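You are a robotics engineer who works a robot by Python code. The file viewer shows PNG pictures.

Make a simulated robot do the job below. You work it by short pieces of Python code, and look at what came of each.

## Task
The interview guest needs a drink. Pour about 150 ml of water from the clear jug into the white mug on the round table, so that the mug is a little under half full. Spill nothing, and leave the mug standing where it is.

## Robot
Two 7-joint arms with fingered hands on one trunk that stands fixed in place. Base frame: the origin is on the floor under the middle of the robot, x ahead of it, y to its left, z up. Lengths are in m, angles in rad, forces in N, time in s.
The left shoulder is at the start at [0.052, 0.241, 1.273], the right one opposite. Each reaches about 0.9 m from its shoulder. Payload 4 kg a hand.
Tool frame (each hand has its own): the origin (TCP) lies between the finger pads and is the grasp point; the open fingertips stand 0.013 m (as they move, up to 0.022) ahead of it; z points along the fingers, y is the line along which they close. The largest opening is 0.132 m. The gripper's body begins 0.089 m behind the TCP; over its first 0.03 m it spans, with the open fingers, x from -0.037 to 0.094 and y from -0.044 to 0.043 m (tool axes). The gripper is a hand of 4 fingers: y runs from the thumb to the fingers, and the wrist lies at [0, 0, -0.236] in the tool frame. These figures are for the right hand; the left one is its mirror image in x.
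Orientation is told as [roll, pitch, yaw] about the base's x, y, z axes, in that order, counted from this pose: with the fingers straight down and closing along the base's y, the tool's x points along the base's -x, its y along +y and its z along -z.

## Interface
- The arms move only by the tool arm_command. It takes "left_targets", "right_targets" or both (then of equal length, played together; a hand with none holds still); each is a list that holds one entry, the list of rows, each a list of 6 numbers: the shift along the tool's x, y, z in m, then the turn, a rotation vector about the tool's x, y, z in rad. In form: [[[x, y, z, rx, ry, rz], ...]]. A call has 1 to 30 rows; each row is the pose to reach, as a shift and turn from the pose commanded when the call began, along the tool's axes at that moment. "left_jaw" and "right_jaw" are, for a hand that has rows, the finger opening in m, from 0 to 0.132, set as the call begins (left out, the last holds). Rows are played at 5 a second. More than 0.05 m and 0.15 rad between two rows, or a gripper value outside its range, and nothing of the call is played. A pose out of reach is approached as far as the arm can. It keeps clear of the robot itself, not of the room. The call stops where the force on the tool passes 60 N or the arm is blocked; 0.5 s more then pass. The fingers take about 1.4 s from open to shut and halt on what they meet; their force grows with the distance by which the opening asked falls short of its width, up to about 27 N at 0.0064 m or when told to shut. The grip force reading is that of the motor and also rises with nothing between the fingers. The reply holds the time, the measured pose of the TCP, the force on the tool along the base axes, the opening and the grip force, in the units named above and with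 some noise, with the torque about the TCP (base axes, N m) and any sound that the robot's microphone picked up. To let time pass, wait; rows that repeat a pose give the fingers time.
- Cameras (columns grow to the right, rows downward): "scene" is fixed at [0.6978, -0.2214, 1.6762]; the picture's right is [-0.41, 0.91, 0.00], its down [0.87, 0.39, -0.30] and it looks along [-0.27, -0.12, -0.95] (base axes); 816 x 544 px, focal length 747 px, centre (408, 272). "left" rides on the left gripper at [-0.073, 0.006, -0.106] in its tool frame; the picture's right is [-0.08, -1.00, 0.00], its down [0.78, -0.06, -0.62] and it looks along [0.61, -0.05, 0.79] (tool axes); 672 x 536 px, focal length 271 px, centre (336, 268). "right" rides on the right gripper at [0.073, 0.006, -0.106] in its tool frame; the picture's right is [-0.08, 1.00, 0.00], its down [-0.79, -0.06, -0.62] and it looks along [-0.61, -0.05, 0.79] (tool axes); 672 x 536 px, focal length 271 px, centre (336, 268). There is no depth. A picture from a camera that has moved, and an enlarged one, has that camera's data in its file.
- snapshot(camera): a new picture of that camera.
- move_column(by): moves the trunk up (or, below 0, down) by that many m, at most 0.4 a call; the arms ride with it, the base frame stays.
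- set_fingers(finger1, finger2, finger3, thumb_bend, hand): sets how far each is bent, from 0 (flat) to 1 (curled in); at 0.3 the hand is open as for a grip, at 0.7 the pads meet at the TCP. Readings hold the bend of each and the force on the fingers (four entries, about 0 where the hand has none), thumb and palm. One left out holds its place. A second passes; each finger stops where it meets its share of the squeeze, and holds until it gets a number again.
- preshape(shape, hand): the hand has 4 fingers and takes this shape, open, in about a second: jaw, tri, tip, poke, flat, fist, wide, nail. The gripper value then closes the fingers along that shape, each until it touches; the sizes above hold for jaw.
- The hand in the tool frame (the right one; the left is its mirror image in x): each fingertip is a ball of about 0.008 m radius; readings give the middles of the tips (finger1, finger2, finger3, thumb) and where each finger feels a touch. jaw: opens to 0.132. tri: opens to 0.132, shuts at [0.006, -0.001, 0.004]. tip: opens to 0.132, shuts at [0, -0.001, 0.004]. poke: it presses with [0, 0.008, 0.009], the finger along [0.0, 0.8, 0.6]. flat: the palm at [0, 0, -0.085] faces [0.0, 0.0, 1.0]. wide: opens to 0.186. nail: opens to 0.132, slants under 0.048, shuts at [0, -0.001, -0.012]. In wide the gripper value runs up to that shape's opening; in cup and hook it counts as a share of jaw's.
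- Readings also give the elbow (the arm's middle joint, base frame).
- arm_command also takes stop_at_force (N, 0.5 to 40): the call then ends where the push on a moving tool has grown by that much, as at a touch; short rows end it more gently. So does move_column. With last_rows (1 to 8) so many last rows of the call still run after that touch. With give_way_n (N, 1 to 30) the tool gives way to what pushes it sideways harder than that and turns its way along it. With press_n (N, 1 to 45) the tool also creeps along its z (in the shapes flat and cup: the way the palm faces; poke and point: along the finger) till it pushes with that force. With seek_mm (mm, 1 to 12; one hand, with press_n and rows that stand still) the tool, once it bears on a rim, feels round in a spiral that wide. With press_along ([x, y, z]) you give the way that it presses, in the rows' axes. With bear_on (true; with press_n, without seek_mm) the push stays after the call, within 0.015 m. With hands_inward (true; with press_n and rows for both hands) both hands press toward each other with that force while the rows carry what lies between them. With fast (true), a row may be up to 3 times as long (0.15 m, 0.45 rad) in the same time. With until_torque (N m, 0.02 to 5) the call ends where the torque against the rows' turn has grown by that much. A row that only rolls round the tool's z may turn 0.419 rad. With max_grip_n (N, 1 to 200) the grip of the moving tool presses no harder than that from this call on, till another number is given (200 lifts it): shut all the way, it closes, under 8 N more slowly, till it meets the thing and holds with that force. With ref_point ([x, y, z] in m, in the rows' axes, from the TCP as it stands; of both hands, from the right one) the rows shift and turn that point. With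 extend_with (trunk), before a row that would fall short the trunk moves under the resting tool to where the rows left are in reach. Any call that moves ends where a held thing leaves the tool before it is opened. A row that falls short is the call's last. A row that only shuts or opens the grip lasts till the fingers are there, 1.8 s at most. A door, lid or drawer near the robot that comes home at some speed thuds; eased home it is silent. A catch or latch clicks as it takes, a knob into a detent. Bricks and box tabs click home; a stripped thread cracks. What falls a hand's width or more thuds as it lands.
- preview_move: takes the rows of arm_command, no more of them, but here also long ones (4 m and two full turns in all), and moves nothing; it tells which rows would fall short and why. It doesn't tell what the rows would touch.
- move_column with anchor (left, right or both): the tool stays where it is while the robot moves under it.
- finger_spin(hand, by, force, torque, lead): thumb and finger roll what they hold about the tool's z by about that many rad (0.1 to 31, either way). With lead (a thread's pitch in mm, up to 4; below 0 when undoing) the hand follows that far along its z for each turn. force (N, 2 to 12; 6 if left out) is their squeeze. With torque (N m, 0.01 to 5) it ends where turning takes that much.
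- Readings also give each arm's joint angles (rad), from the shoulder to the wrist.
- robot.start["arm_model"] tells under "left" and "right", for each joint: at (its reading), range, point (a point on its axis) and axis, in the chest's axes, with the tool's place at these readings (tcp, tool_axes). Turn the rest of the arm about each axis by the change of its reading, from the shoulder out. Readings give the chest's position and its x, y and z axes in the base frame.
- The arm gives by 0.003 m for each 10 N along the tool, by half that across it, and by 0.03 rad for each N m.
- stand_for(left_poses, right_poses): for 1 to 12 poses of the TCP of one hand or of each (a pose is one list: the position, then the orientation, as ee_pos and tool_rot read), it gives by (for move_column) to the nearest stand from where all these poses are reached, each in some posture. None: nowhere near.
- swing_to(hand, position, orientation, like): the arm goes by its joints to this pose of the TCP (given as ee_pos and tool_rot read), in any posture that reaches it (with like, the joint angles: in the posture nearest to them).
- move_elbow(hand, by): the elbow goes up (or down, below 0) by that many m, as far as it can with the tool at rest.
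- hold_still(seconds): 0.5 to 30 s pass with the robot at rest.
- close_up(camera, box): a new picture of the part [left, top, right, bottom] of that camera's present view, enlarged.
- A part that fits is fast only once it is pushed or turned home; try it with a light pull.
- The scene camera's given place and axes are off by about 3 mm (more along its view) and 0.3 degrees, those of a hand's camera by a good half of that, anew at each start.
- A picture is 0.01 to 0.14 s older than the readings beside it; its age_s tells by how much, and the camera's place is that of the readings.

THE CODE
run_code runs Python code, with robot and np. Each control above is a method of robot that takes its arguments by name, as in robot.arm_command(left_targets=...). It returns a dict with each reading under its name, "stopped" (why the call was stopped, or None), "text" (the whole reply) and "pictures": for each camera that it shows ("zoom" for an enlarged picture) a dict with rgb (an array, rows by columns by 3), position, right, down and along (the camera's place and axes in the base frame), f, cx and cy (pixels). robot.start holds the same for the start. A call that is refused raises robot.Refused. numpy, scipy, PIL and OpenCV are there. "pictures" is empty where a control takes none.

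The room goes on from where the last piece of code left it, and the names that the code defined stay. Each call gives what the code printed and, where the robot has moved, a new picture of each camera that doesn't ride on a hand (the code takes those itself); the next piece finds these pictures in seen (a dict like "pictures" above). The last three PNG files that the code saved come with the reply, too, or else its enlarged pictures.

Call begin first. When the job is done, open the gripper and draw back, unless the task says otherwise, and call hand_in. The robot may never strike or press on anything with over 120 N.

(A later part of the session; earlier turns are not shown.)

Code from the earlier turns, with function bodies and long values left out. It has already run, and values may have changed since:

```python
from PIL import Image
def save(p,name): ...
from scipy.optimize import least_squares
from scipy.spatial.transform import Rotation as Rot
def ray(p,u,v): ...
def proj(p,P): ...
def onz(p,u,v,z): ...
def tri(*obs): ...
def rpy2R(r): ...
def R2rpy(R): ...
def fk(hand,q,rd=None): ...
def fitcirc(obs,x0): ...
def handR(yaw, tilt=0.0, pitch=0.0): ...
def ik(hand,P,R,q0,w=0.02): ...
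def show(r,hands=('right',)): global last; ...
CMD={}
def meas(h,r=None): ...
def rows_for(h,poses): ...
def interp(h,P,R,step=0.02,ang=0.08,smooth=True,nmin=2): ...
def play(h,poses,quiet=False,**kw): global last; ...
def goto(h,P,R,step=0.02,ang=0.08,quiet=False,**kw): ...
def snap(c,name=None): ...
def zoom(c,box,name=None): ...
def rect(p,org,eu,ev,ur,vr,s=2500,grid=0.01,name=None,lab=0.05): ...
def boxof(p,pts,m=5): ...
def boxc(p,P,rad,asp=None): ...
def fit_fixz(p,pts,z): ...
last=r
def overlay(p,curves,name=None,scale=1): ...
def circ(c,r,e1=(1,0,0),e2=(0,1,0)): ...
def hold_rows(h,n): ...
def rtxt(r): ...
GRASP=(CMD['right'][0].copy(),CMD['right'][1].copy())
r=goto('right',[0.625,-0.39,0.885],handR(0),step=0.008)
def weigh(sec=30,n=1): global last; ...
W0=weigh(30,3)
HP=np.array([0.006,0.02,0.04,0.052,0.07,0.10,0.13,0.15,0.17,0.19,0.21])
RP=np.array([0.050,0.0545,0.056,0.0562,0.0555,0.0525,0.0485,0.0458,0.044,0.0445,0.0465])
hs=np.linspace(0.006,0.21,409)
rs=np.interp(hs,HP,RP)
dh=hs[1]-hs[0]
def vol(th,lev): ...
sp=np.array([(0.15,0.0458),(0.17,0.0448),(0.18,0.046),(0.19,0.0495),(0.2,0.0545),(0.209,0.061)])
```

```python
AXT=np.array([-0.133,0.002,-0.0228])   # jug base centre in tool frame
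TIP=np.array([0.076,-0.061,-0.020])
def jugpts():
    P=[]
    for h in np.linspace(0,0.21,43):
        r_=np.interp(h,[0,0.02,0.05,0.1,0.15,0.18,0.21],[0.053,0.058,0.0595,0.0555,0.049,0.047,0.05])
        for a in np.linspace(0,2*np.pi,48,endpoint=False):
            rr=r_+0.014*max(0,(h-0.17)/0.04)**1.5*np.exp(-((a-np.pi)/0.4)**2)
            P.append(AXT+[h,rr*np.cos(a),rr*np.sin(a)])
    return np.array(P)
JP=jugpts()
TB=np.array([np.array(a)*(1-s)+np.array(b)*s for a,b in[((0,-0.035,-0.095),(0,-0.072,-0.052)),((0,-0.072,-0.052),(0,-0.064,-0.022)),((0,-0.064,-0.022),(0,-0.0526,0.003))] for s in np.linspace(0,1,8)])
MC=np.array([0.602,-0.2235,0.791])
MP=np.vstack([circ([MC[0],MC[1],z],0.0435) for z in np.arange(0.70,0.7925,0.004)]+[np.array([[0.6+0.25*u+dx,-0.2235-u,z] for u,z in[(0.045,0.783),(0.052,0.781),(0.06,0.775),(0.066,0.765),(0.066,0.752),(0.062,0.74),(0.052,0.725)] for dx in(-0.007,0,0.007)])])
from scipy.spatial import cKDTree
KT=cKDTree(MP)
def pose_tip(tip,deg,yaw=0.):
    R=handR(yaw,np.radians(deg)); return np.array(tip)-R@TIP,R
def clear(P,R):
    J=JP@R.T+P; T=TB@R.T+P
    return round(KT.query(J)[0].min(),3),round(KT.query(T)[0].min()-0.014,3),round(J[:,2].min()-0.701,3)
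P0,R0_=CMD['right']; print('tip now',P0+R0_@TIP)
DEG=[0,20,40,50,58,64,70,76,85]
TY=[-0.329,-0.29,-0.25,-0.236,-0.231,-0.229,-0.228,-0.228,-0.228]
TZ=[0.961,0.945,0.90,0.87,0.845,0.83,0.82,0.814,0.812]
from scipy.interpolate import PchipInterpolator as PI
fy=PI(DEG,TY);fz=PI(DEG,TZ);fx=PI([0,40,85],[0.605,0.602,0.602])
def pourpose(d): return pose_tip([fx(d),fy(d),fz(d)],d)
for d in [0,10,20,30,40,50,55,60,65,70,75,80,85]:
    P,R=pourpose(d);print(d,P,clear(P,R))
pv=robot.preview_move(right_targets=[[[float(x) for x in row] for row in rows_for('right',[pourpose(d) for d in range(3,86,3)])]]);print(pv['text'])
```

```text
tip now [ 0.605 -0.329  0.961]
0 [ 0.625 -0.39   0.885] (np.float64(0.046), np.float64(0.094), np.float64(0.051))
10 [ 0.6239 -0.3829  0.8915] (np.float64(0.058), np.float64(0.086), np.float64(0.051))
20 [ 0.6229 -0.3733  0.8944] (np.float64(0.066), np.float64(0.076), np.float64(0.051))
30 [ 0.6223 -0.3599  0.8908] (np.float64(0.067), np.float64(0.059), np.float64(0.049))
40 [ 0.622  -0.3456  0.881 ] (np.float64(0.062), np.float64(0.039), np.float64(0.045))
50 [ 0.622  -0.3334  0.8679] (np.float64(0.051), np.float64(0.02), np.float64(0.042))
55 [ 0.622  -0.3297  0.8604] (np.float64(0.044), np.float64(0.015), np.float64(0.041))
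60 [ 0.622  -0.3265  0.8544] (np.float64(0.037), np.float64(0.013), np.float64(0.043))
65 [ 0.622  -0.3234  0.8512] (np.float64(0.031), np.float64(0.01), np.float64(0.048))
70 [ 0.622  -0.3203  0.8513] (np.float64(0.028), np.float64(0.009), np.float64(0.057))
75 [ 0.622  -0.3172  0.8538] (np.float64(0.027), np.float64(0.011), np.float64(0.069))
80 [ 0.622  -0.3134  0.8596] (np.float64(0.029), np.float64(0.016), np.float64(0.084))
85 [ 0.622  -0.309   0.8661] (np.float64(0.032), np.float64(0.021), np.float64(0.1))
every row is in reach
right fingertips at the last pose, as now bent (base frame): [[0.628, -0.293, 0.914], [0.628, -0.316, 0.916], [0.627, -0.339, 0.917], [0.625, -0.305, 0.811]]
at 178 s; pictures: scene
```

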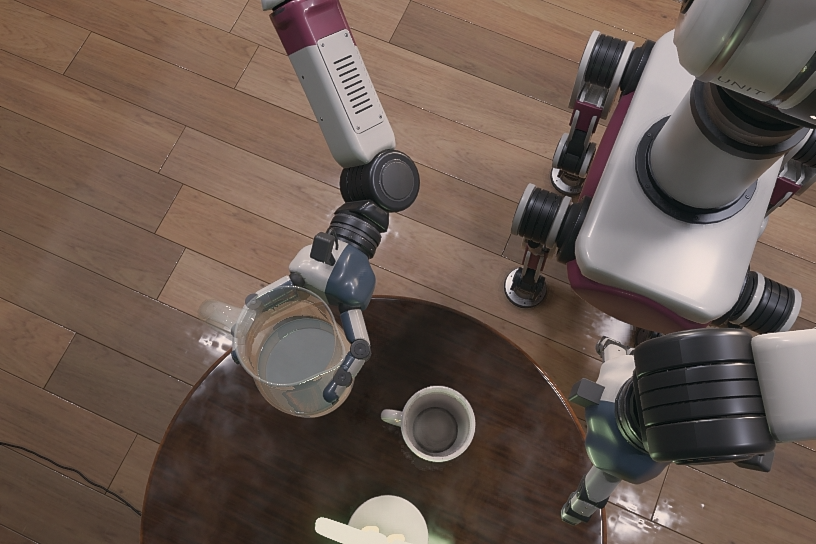

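```python
TZ=[0.961,0.945,0.90,0.872,0.848,0.833,0.823,0.816,0.812]; fz=PI(DEG,TZ)
ANG=0.
def tilt_to(d,rate=5.,hold=0,quiet=True,smooth=True):
    global ANG
    n=max(2,int(np.ceil(abs(d-ANG)/rate*5)))
    s=np.arange(1,n+1)/n
    if smooth: s=s*s*(3-2*s)
    poses=[pourpose(ANG+(d-ANG)*k) for k in s]; poses+=[poses[-1]]*hold
    r=play('right',poses,quiet=quiet); ANG=d; return r
r=tilt_to(24,rate=5); r=tilt_to(48,rate=5); rtxt(r)
def look(tag=''):
    global ZS,ZL,LF
    LF=snap('left')
    ZS=zoom('scene',[260,320,500,480],'zs.png')
    ZL=zoom('left',[285,200,425,340],'zl.png')
look()
P,R=meas('right'); tp=P+R@TIP; print(tp,proj(ZS,tp),proj(ZL,tp))
RR=snap('right','rr.png')
```

```text
t: 188.6
right_ee_pos: [0.6222, -0.3329, 0.8706]
right_tool_rot: [1.563, 0.737, -1.569]
right_contact_force: [-0.2, -0.9, -13.2]
right_torque: [0.59, -0.24, 0.02]
right_gripper_width: 0.0879
right_gripper_force: 26.9
right_shape: jaw
right_bend: [0.45, 0.43, 0.42, 0.42]
right_finger forces: [9.8, 9.5, 10.8, 0.1, 38.9, 0.0]
right_fingertips: [[0.0233, 0.05, 0.0051], [-0.0002, 0.0518, 0.0052], [-0.0231, 0.055, 0.0057], [0.0005, -0.0526, 0.0027]]
right_touch: [[0.0214, 0.0465, -0.0053], [-0.0008, 0.0491, -0.0032], [-0.024, 0.0505, -0.0011], [-0.0006, -0.0508, -0.0238]]
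right_joint angles: [1.641, 1.274, 1.038, 2.21, -0.822, 1.182, -0.248]
right_elbow: [0.2474, -0.5628, 1.0478]
right joints allow a turn about the tool's z of: [3.316, -4.363]
[ 0.6016 -0.2358  0.8766] [[587.3761 313.3472]] [[333.0114 406.6587]]
at 189 s; pictures: scene, zs.png, zl.png, rr.png
```

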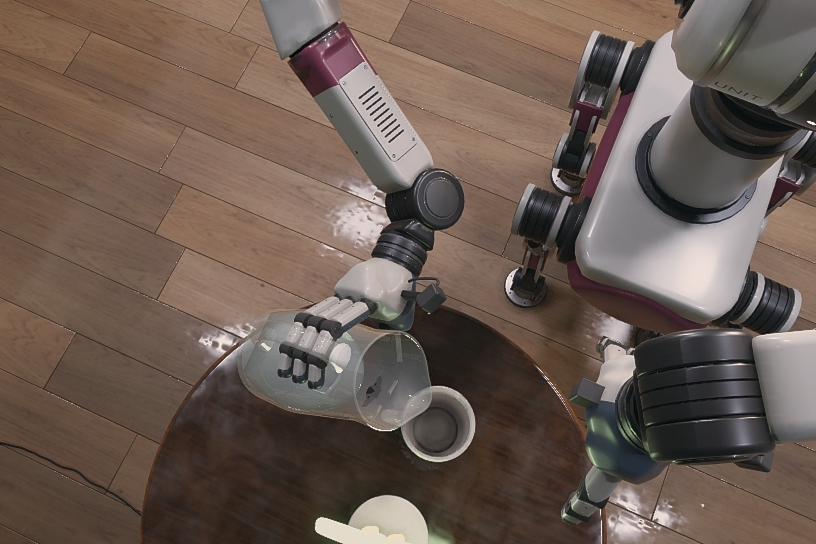

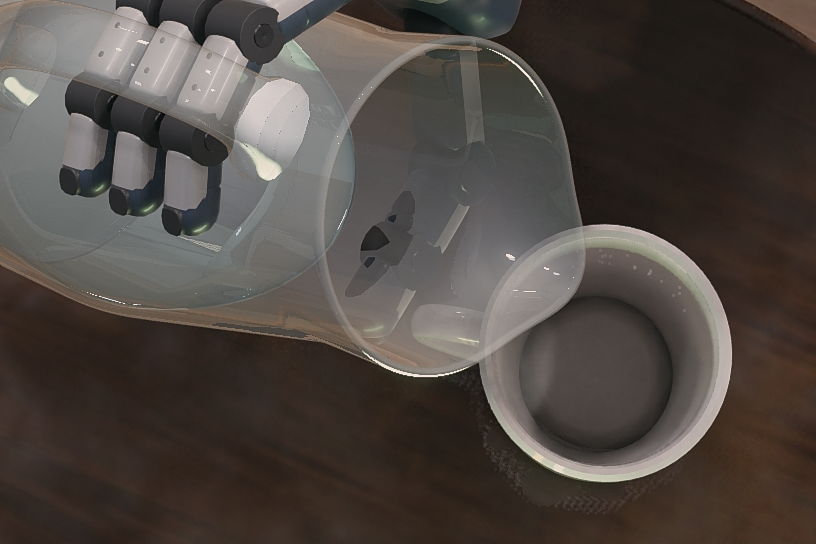

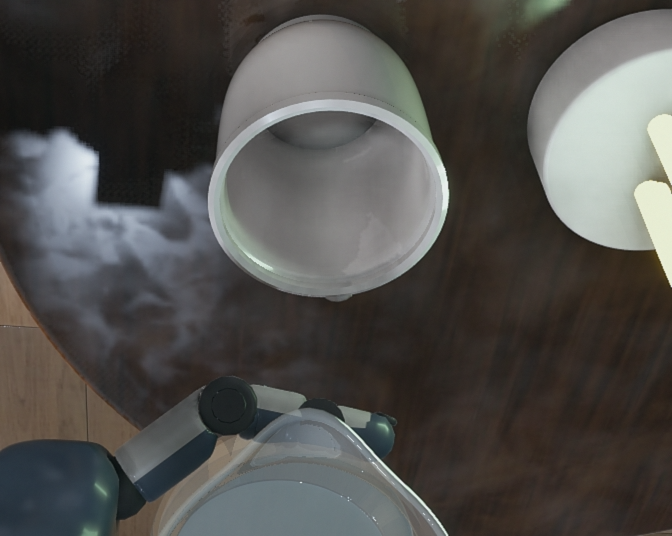

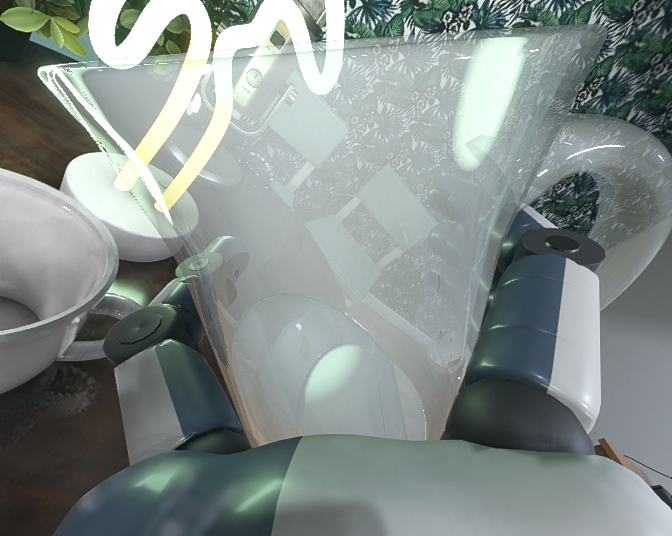

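```python
t,e=tri((ZS,578,287),(ZL,310,409),(RR,39,72)); print(t,e,'tool',R.T@(t-P))
t2,e=tri((ZS,578,287),(ZL,310,409)); print(t2,e,'tool',R.T@(t2-P))
def jugcurves(P,R,ax=None,Rj=np.eye(3)):
    ax=AXT if ax is None else ax
    cs=[]
    for h,r_ in[(0,0.053),(0.05,0.0595),(0.13,0.0515),(0.21,0.0495)]:
        c=circ([h,0,0],r_,(0,1,0),(0,0,1))@Rj.T+ax
        cs.append((c@R.T+P,(255,0,0)))
    return cs
SF=snap('scene')
ZS2=zoom('scene',[220,280,490,460])
overlay(ZS2,jugcurves(P,R),'o1.png'); 
ZL2=zoom('left',[240,260,460,436]); overlay(ZL2,jugcurves(P,R),'o2.png'); overlay(RR,jugcurves(P,R),'o3.png');
```

```text
[ 0.5939 -0.2387  0.8749] [array([10.3,  0.7]), array([-3.3, -1.2]), array([24., 10.])] tool [ 0.0726 -0.0604 -0.0276]
[ 0.5951 -0.2418  0.8725] [array([-0.3,  1. ]), array([-0.9,  0.3])] tool [ 0.0688 -0.0601 -0.0265]
at 189 s; pictures: o1.png, o2.png, o3.png
```

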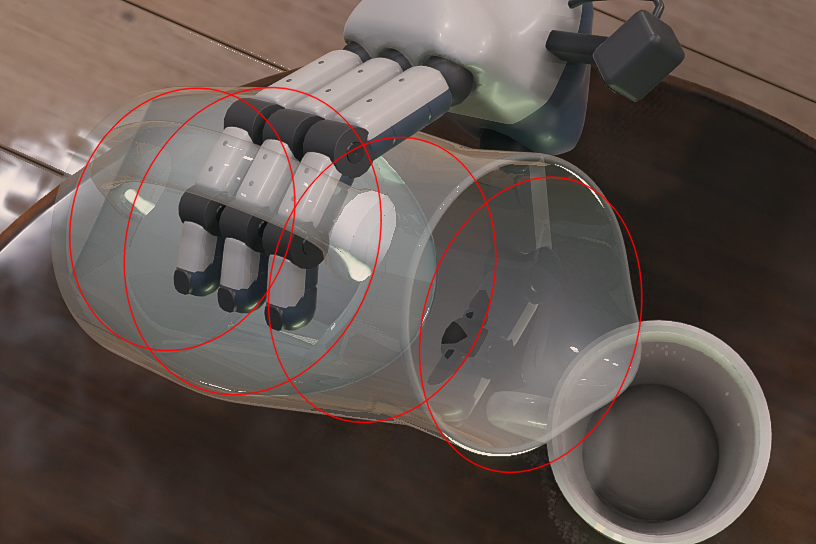

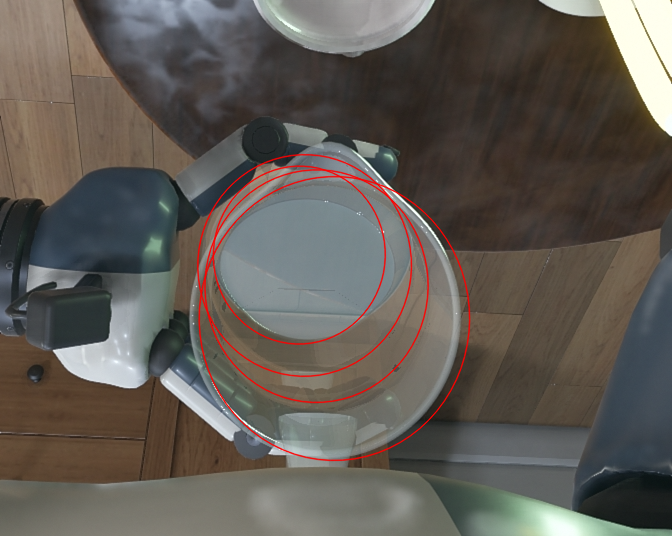

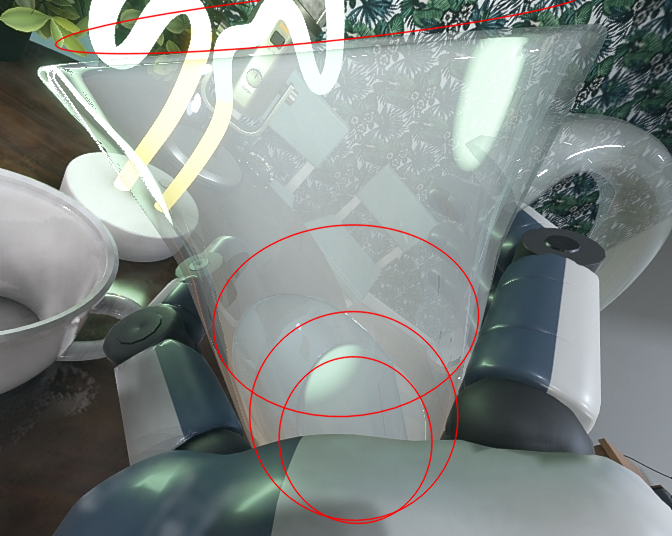

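```python
def d2curve(p,C,pts):
    uv=proj(p,C); out=[]
    for q in pts:
        a=uv[:-1];b=uv[1:];ab=b-a; s=np.clip(((q-a)*ab).sum(1)/((ab**2).sum(1)+1e-12),0,1)
        d=np.linalg.norm(a+ab*s[:,None]-q,axis=1); i=d.argmin(); dep=(C[i]-p['position'])@p['along']
        out.append(d[i]*dep/p['f'])
    return out
def jres(x):
    ax=x[:3];Rj=Rot.from_rotvec([0,x[3],x[4]]).as_matrix()
    cs=[c for c,_ in jugcurves(P,R,ax,Rj)]
    o=d2curve(ZS2,cs[3],np.array([(402,320),(545,153),(490,457),(440,205),(425,415),(600,195)]))
    o+=d2curve(ZL2,cs[3],np.array([(190,305),(461,310),(330,458),(235,420),(425,415)]))
    o+=d2curve(RR,cs[3],np.array([(340,42),(604,28),(480,33)]))
    o+=d2curve(ZS2,cs[0],np.array([(52,235),(75,310)]))
    o+=d2curve(ZS2,cs[1],np.array([(215,395),(190,87)]))
    return np.array(o)*1000
s=least_squares(jres,[*AXT,0,0],x_scale=0.01); print(s.x,np.degrees(s.x[3:]),s.fun.round(1))
RRa=snap('right'); r=robot.hold_still(seconds=15); last=r; rtxt(r); RRb=snap('right')
a=np.asarray(RRa['rgb']).astype(float);b=np.asarray(RRb['rgb']).astype(float)
Image.fromarray(np.vstack([a[:270],b[:270],np.clip(128+3*(b-a)[:270],0,255)]).astype(np.uint8)).save('d.png')
```

```text
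[-0.1377  0.0082 -0.0199  0.0302 -0.0101] [ 1.7286 -0.5792] [2.3 2.5 0.6 3.3 1.5 0.2 0.6 1.6 3.6 3.1 1.1 3.3 0.6 1.3 0.9 0.7 1.6 4.1]
t: 203.6
right_ee_pos: [0.6222, -0.3331, 0.8705]
right_tool_rot: [1.563, 0.737, -1.569]
right_contact_force: [-0.4, 0.6, -12.2]
right_mean force: [0.01, 0.06, -12.27]
right_torque: [0.57, -0.25, 0.01]
right_gripper_width: 0.0879
right_gripper_force: 26.7
right_shape: jaw
right_bend: [0.45, 0.43, 0.42, 0.42]
right_finger forces: [9.8, 9.8, 10.4, 0.0, 38.7, 0.0]
right_fingertips: [[0.0233, 0.05, 0.0051], [-0.0002, 0.0518, 0.0052], [-0.0231, 0.055, 0.0057], [0.0005, -0.0526, 0.0027]]
right_touch: [[0.0224, 0.0483, -0.0042], [-0.0013, 0.049, -0.0031], [-0.0246, 0.0506, -0.0009], [-0.0005, -0.0515, -0.0232]]
right_joint angles: [1.641, 1.274, 1.038, 2.21, -0.822, 1.182, -0.248]
right_elbow: [0.2474, -0.5628, 1.0478]
at 204 s; pictures: scene, d.png
```

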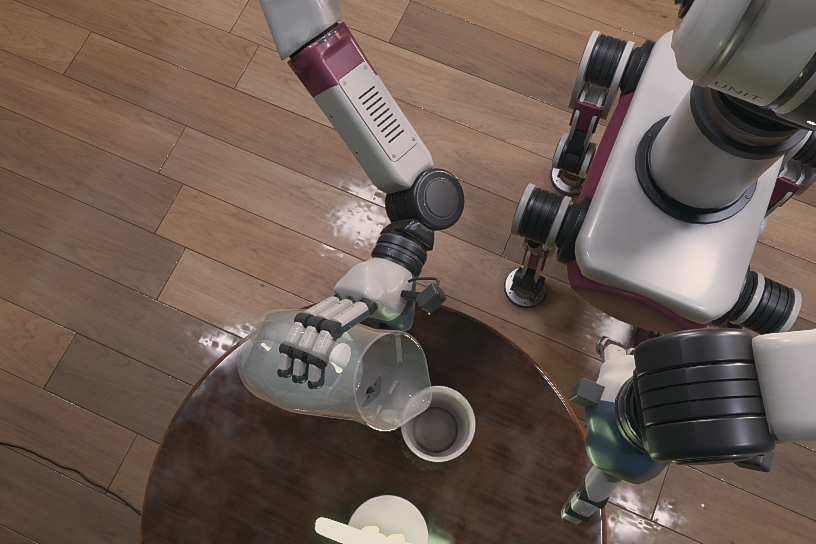

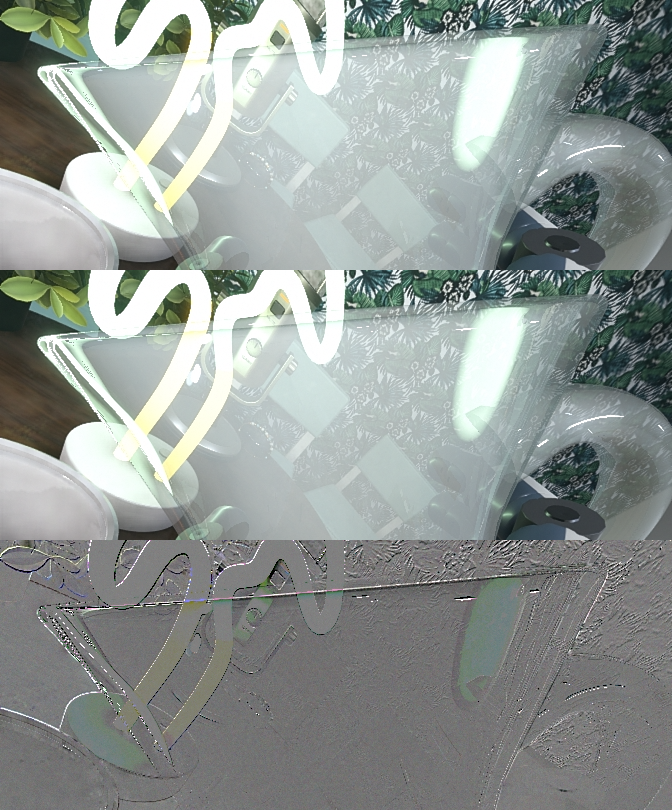

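```python
TIP=np.array([0.072,-0.061,-0.027]); JP=JP+[-0.004,0,0]
TZ=[0.961,0.945,0.90,0.872,0.848,0.833,0.823,0.817,0.812]; fz=PI(DEG,TZ)
TY=[-0.329,-0.29,-0.25,-0.237,-0.233,-0.231,-0.230,-0.230,-0.230]; fy=PI(DEG,TY)
for d in [48,55,60,65,70,75,80,85]:
    P,R=pourpose(d);print(d,P,clear(P,R))
r=goto('right',*pourpose(48),step=0.002,quiet=True)
r=tilt_to(63,rate=2.5,hold=5); rtxt(r)
look(); RR=snap('right','rr.png')
P,R=meas('right'); tp=P+R@TIP; print(tp,proj(ZS,tp),proj(ZL,tp))
```

```text
48 [ 0.629  -0.3331  0.875 ] (np.float64(0.054), np.float64(0.023), np.float64(0.044))
55 [ 0.629  -0.3282  0.8654] (np.float64(0.047), np.float64(0.014), np.float64(0.044))
60 [ 0.629  -0.3251  0.8594] (np.float64(0.041), np.float64(0.012), np.float64(0.046))
65 [ 0.629  -0.3218  0.8559] (np.float64(0.035), np.float64(0.011), np.float64(0.051))
70 [ 0.629  -0.3185  0.8557] (np.float64(0.031), np.float64(0.01), np.float64(0.06))
75 [ 0.629  -0.3153  0.8581] (np.float64(0.03), np.float64(0.012), np.float64(0.072))
80 [ 0.629  -0.3115  0.8619] (np.float64(0.031), np.float64(0.015), np.float64(0.085))
85 [ 0.629  -0.307   0.8665] (np.float64(0.032), np.float64(0.018), np.float64(0.1))
t: 212.2
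right_ee_pos: [0.6302, -0.3225, 0.8553]
right_tool_rot: [1.567, 0.471, -1.573]
right_contact_force: [0.0, 0.5, -12.3]
right_mean force: [-0.06, -0.09, -12.45]
right_torque: [0.67, -0.27, -0.01]
right_gripper_width: 0.0875
right_gripper_force: 27.6
right_shape: jaw
right_bend: [0.46, 0.44, 0.42, 0.42]
right_finger forces: [10.0, 9.3, 10.3, 0.0, 39.9, 0.0]
right_fingertips: [[0.0233, 0.05, 0.0051], [-0.0002, 0.0518, 0.0052], [-0.0229, 0.0545, 0.0045], [0.0005, -0.0526, 0.0027]]
right_touch: [[0.0221, 0.0466, -0.0054], [-0.0007, 0.0494, -0.0026], [-0.0244, 0.0514, -0.0007], [-0.0008, -0.0511, -0.0243]]
right_joint angles: [1.625, 1.203, 1.023, 2.171, -0.819, 1.237, -0.501]
right_elbow: [0.2696, -0.551, 1.0373]
right joints allow a turn about the tool's z of: [3.665, -4.014]
[ 0.6032 -0.2306  0.8337] [[595.6053 339.9244]] [[333.5723 301.7834]]
at 212 s; pictures: scene, zs.png, zl.png, rr.png
```

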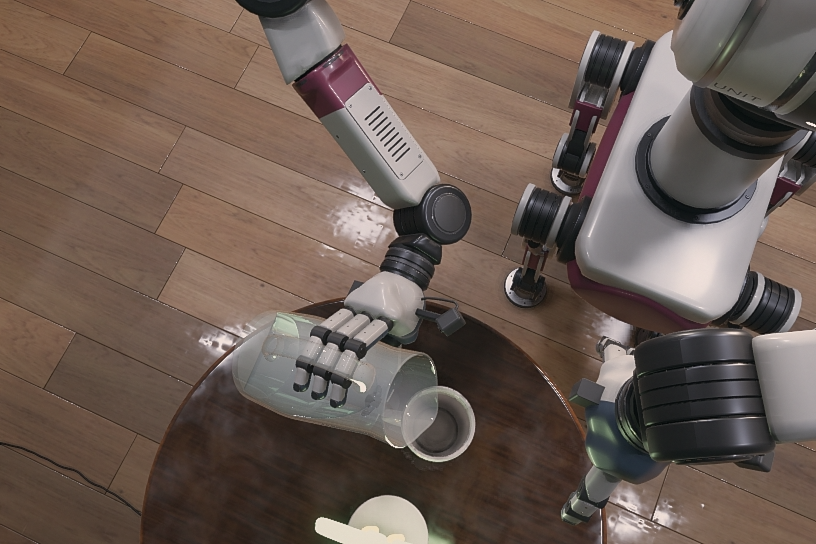

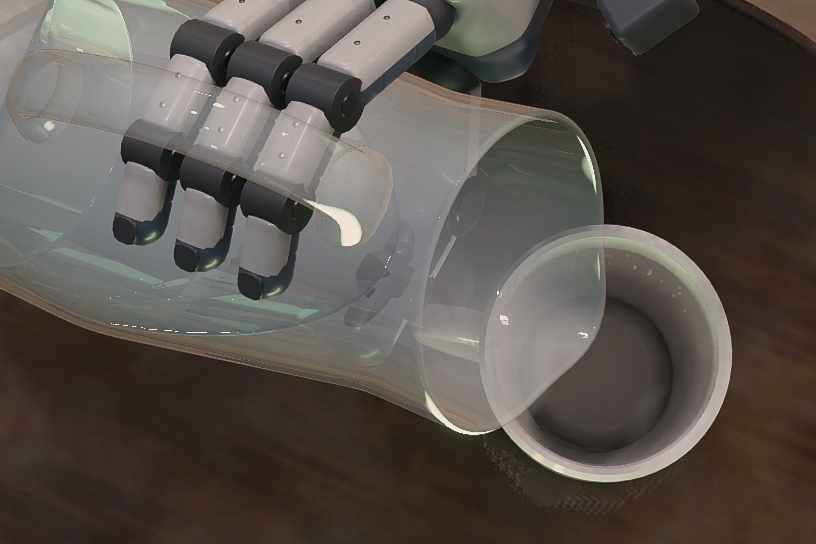

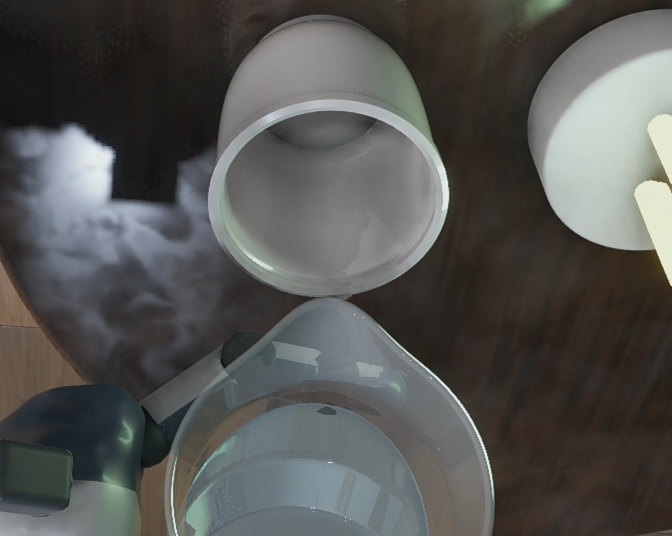

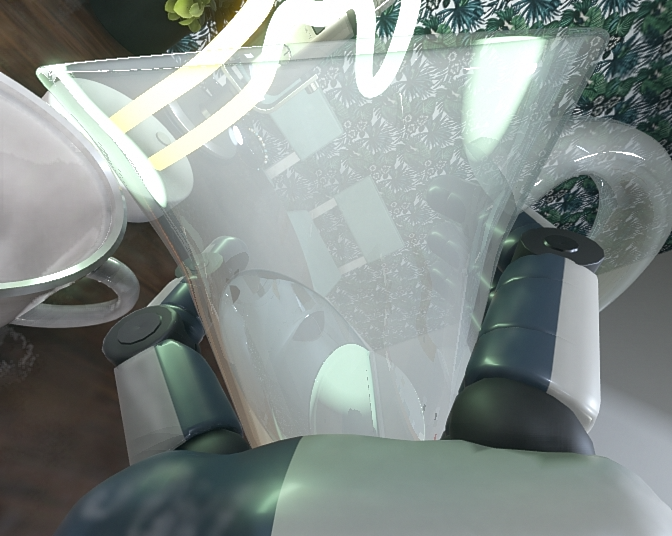

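```python
def look():
    global ZS,ZL,RR
    ZS=zoom('scene',[330,360,510,480],'zs.png')
    ZL=zoom('left',[290,210,420,330],'zl.png')
    RR=snap('right','rr.png')
r=tilt_to(69,rate=1.5,hold=5); w=weigh(6); print('out ml',(W0-w)/9.81*1000); look(); print(last['right_tool_rot'],last['right_finger forces'])
```

```text
mean F [[0.06, 0.03, -12.23]] T [0.65, -0.23, -0.01]
out ml 2.3785253143053215
[1.565, 0.37, -1.571] [9.6, 10.5, 11.7, 0.1, 42.8, 0.1]
at 223 s; pictures: scene, zs.png, zl.png, rr.png
```

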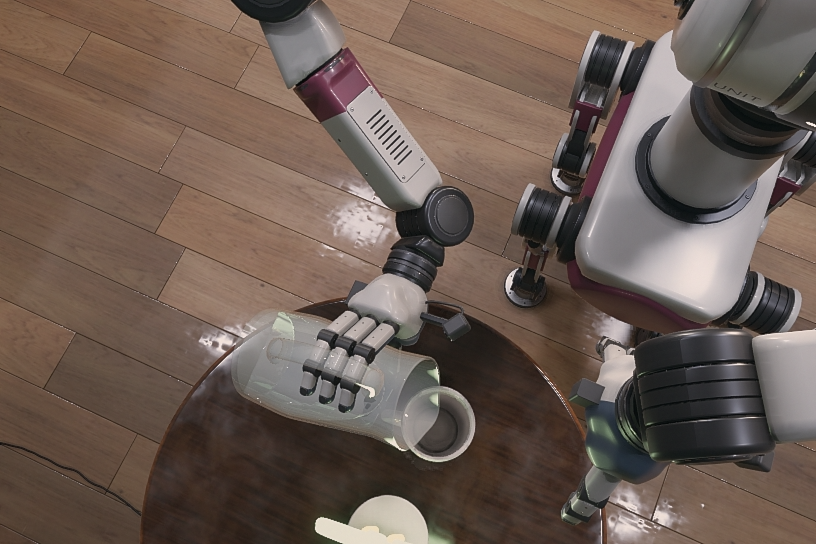

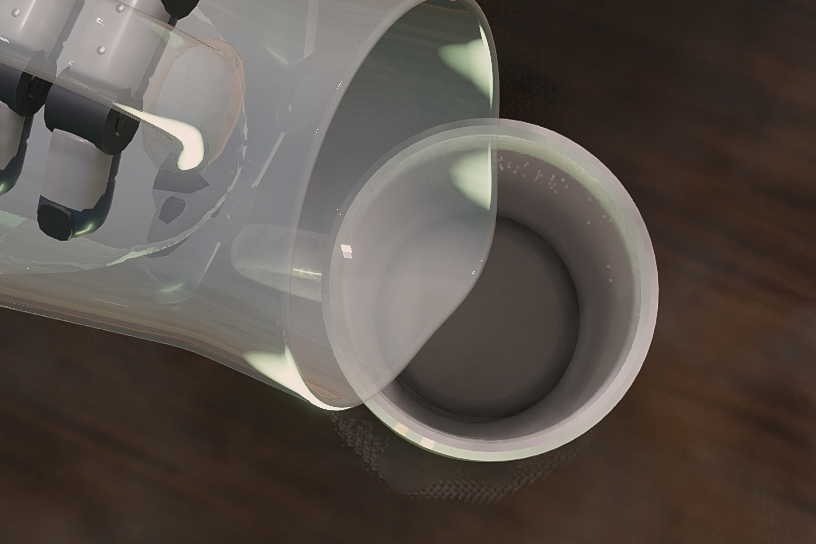

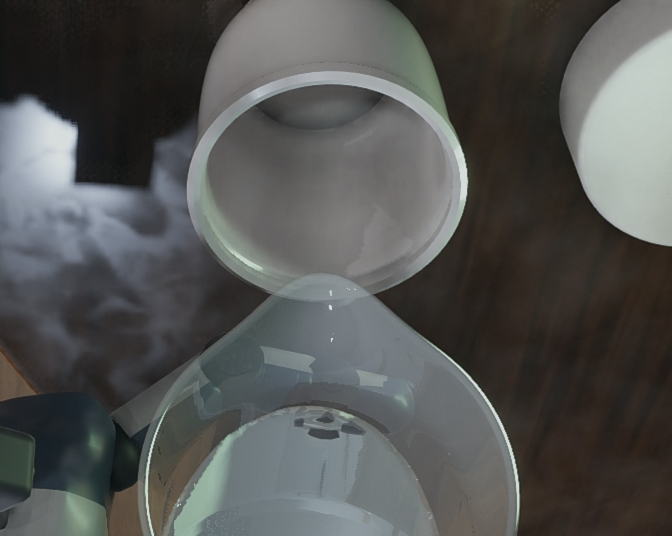

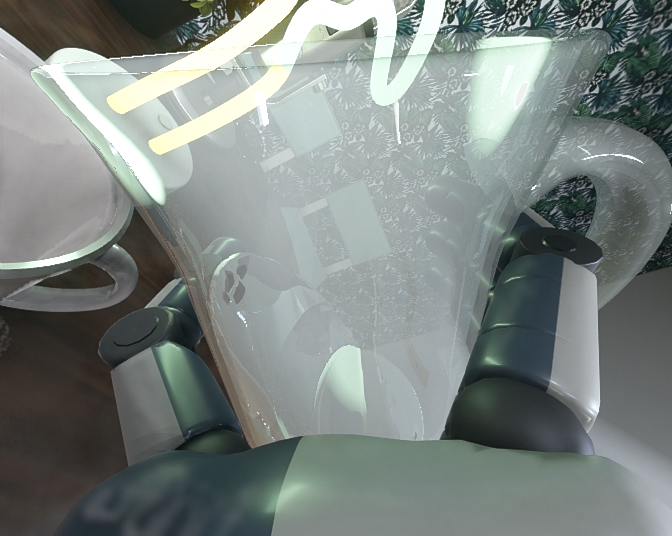

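```python
r=tilt_to(72,rate=1.0,hold=5); w=weigh(6); print('out ml',(W0-w)/9.81*1000); look(); print(last['right_tool_rot'],last['right_finger forces'])
```

```text
mean F [[0.04, 0.1, -12.3]] T [0.64, -0.26, 0.01]
out ml -4.7570506286100995
[1.567, 0.311, -1.57] [9.7, 10.5, 11.6, 0.0, 42.9, 0.1]
at 233 s; pictures: scene, zs.png, zl.png, rr.png
```

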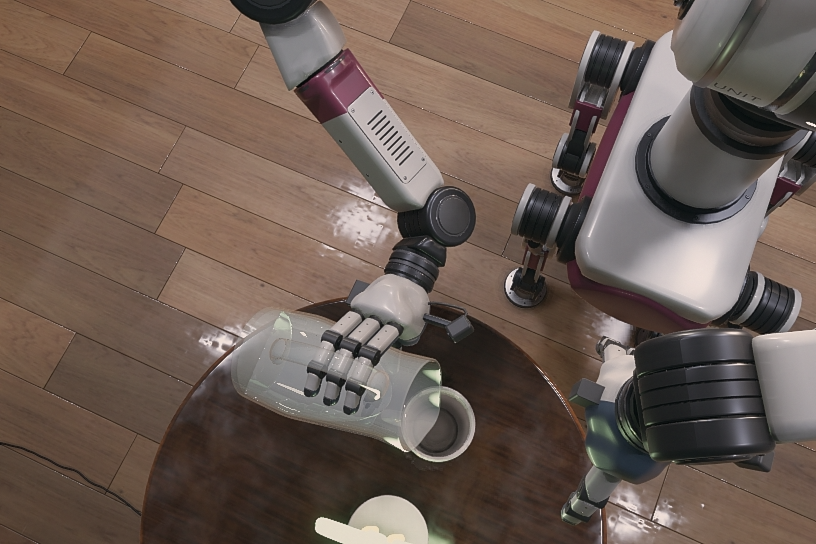

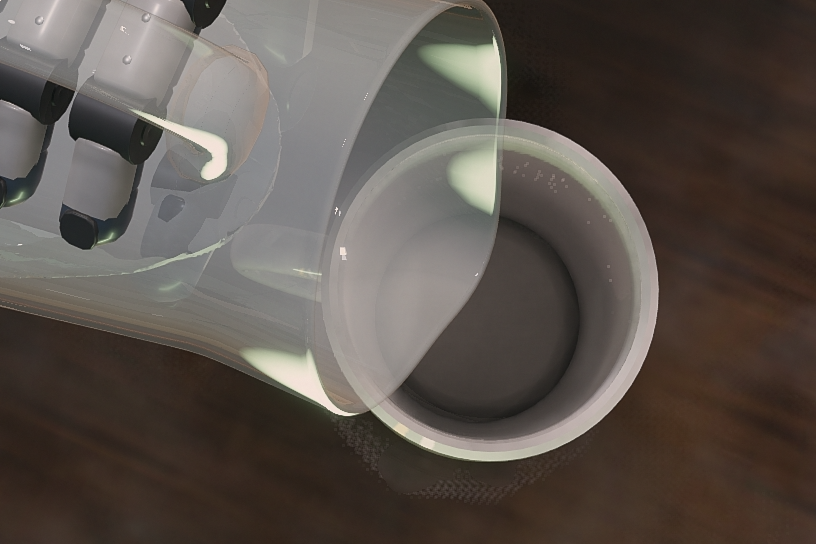

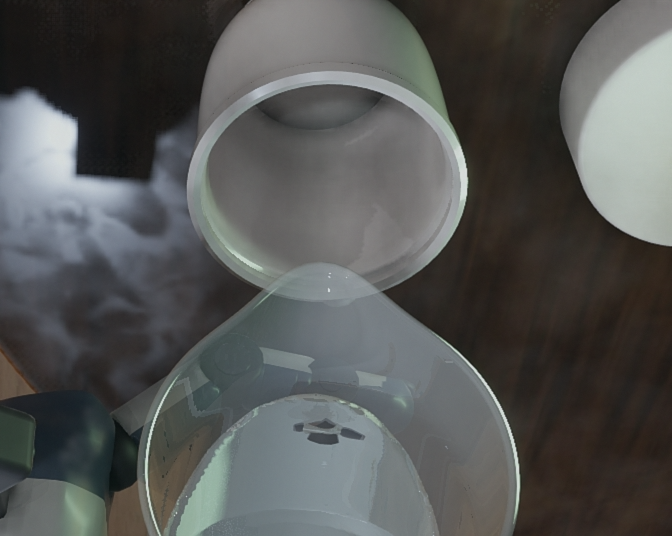

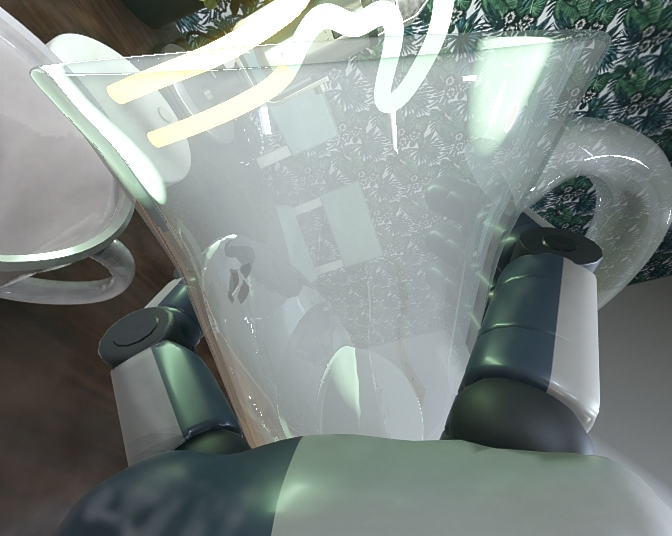

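```python
for d in (73.25,74.5):
    r=tilt_to(d,rate=1.0,hold=5); w=weigh(6); out=(W0-w)/9.81*1000; print(d,'out ml',out,last['right_tool_rot'])
    if out>25: break
look(); print(last['right_finger forces'],[l for l in r['text'].split('\n') if 'sound' in l or 'hear' in l])
```

```text
mean F [[0.03, -0.05, -12.21]] T [0.64, -0.26, 0.0]
73.25 out ml 4.41726129799539 [1.563, 0.288, -1.571]
mean F [[-0.07, 0.08, -12.22]] T [0.69, -0.27, 0.0]
74.5 out ml 3.397893306150356 [1.566, 0.267, -1.571]
[9.7, 10.5, 11.6, 0.0, 43.1, 0.0] []
at 250 s; pictures: scene, zs.png, zl.png, rr.png
```

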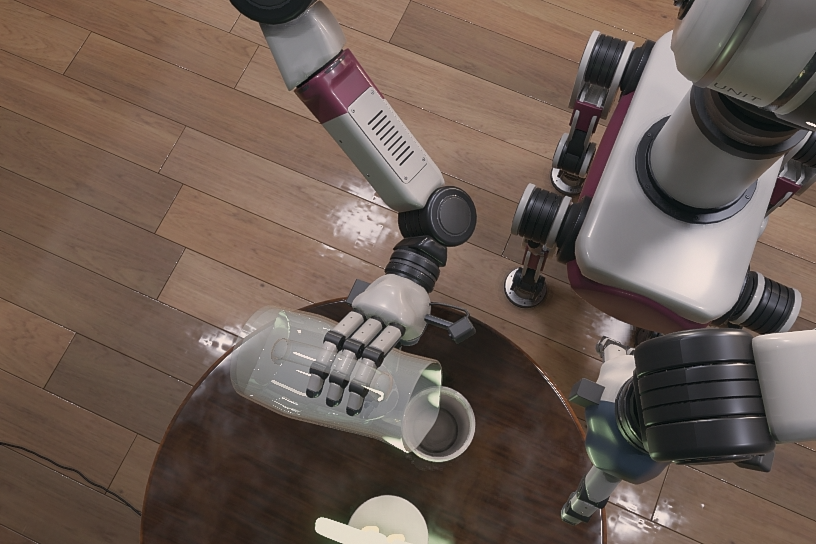

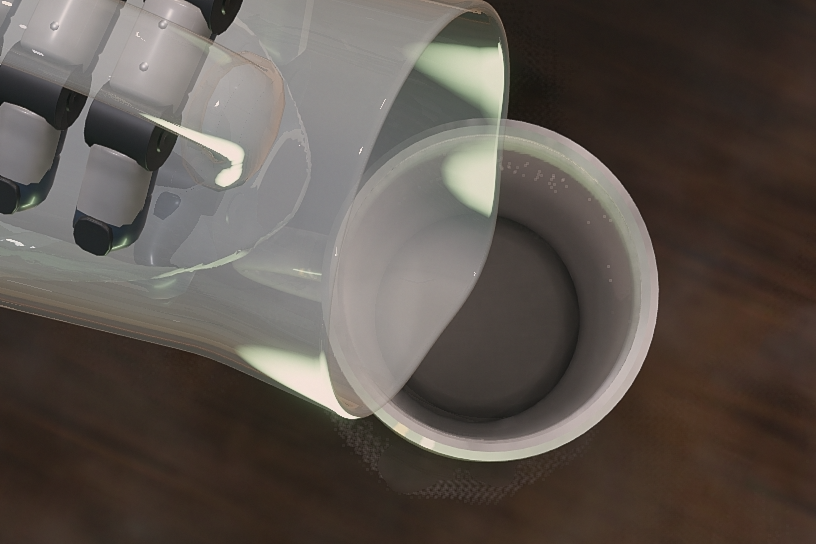

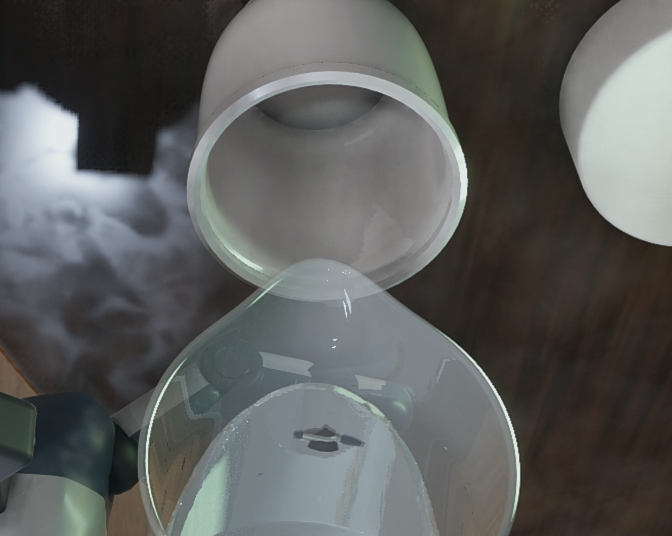

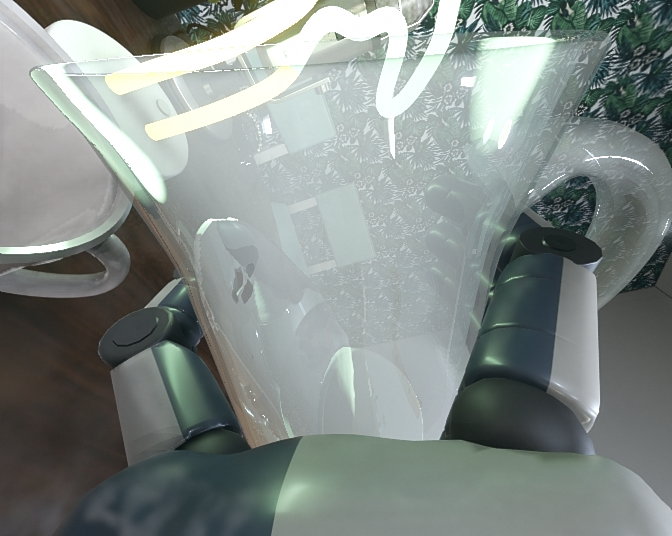

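```python
for d in (75.5,76.5,77.5):
    r=tilt_to(d,rate=1.0,hold=5); w=weigh(6); out=(W0-w)/9.81*1000; print(d,'out ml',out,last['right_tool_rot'])
    ex=[l for l in (r['text']+'\n'+last['text']).split('\n') if not l.startswith(('left','right','t:','chest','trunk'))]
    if ex: print(ex)
    if out>20: break
look(); print(last['right_finger forces'])
```

```text
mean F [[0.09, -0.05, -12.23]] T [0.67, -0.24, 0.0]
75.5 out ml 2.3785253143053215 [1.565, 0.257, -1.57]
mean F [[-0.02, -0.03, -12.2]] T [0.61, -0.26, -0.01]
76.5 out ml 5.436629289840606 [1.565, 0.23, -1.569]
mean F [[-0.03, 0.04, -12.13]] T [0.66, -0.25, -0.02]
77.5 out ml 12.572205232755845 [1.566, 0.22, -1.569]
[10.0, 10.5, 11.6, 0.1, 43.0, 0.0]
at 276 s; pictures: scene, zs.png, zl.png, rr.png
```

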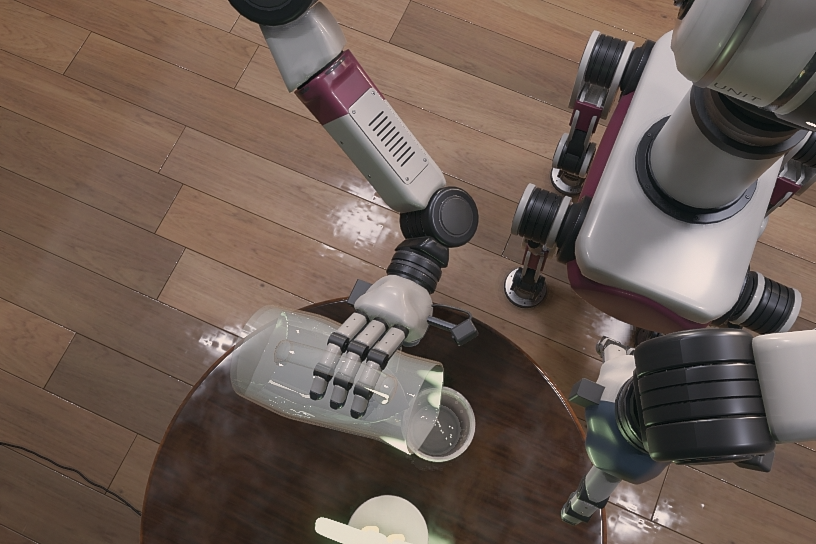

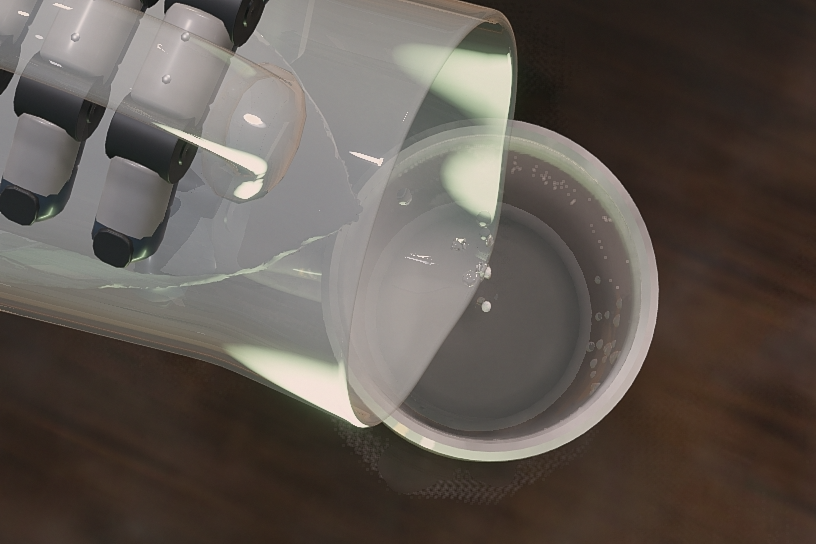

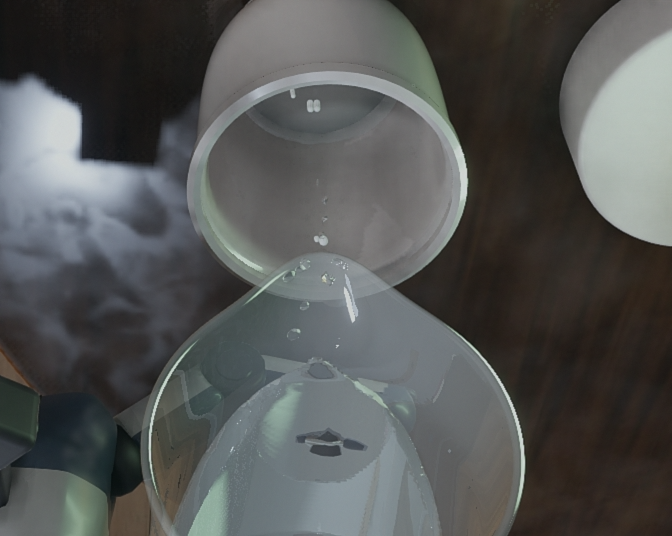

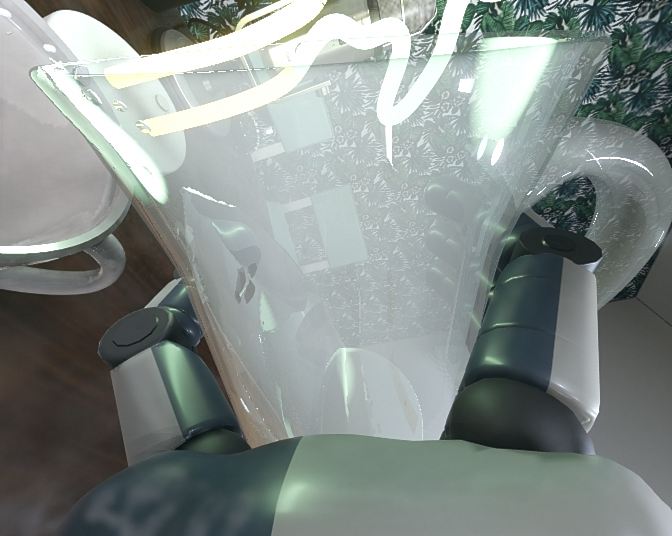

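```python
MH=np.array([0,0.005,0.012,0.02,0.03,0.045,0.084]);MR=np.array([0.0286,0.031,0.0335,0.0355,0.0367,0.0372,0.0375])
mh=np.linspace(0,0.084,169);mr=np.interp(mh,MH,MR);mv=np.r_[0,np.cumsum(np.pi*((mr[1:]+mr[:-1])/2)**2*np.diff(mh))]*1e6
def rings(p,c,vols=(50,100,150,200)):
    cs=[(circ([c[0],c[1],0.789],0.0387),(0,255,0))]
    for v in vols:
        h=np.interp(v,mv,mh); C=circ([c[0],c[1],0.7053+h],np.interp(h,MH,MR))
        cs+=[(C[i:i+2],(255,0,0) if v!=150 else (0,0,255)) for i in range(38,70,4)]
    return cs
r=tilt_to(79.5,rate=1.0,hold=2)
Zs=zoom('left',[290,210,420,330],'stream.png')
robot.hold_still(seconds=6)
w=weigh(10); out=(W0-w)/9.81*1000; print('out ml',out,last['right_tool_rot'])
ZL=zoom('left',[305,215,400,295]); overlay(ZL,rings(ZL,(0.6028,-0.2224)),'zl.png')
ZS=zoom('scene',[330,360,510,480],'zs.png')
print(mv[-1])
```

```text
mean F [[0.04, -0.11, -11.31]] T [0.6, -0.21, -0.01]
out ml 96.16038056405046 [1.566, 0.18, -1.569]
342.96959763231854
at 296 s; pictures: scene, stream.png, zl.png, zs.png
```

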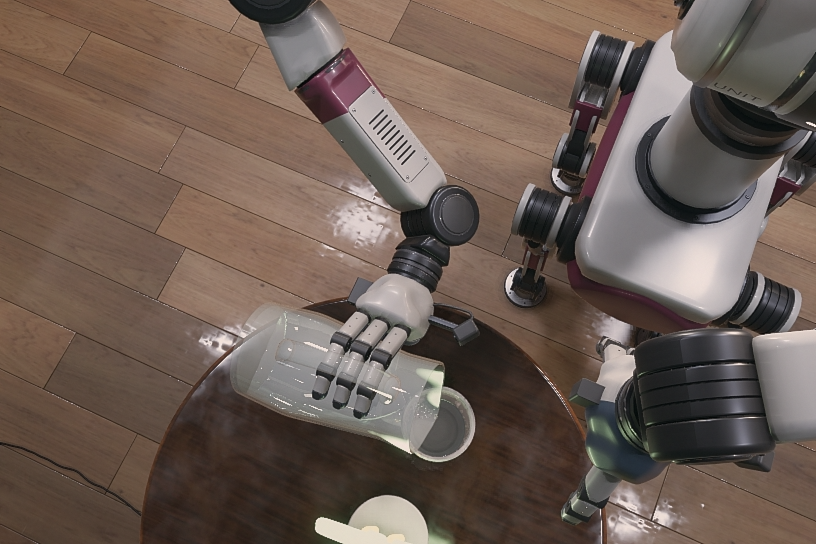

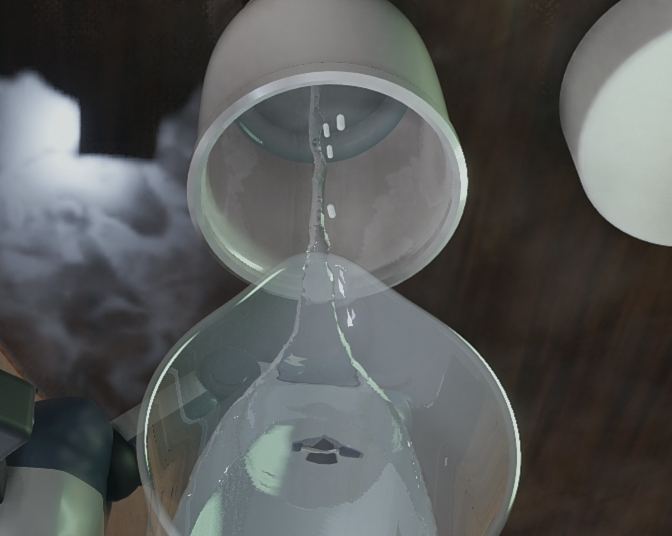

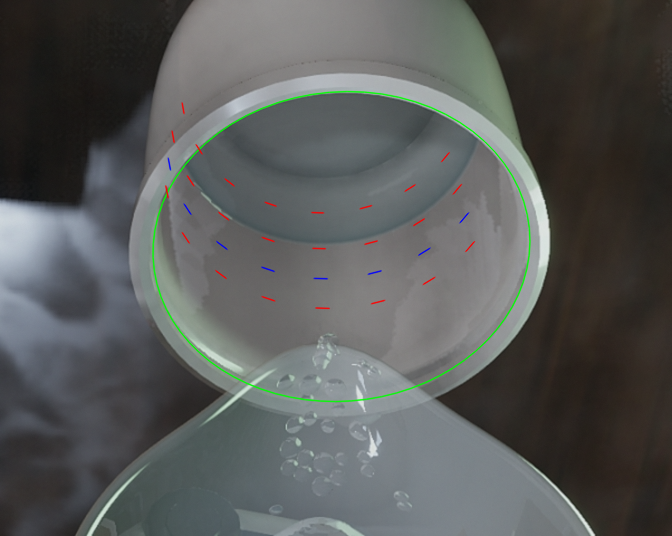

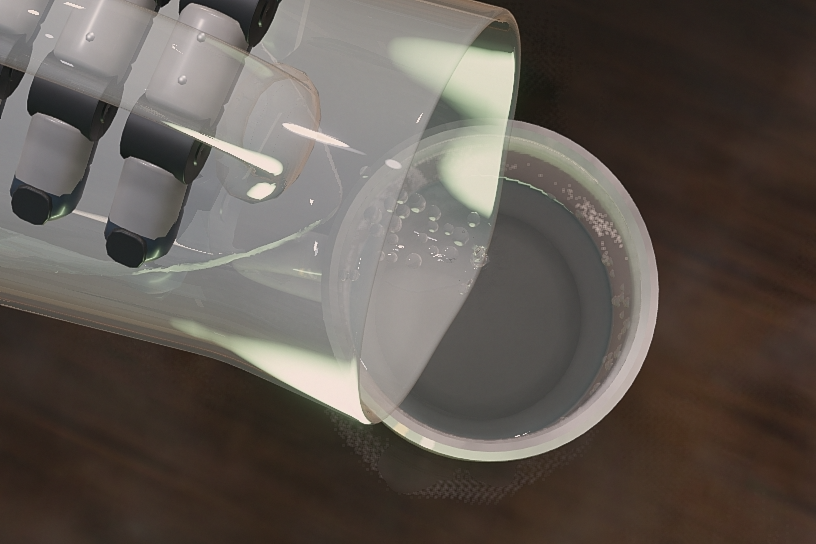

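```python
r=tilt_to(80.9,rate=0.8,hold=2)
robot.hold_still(seconds=7)
w=weigh(15); out=(W0-w)/9.81*1000; print('out ml',out,last['right_tool_rot'])
ZL=zoom('left',[305,215,400,295]); overlay(ZL,rings(ZL,(0.6028,-0.2224)),'zl.png')
ZS=zoom('scene',[330,360,510,480],'zs.png')
```

```text
mean F [[-0.02, 0.02, -11.11]] T [0.58, -0.22, 0.02]
out ml 116.5477404009517 [1.564, 0.16, -1.568]
at 321 s; pictures: scene, zl.png, zs.png
```

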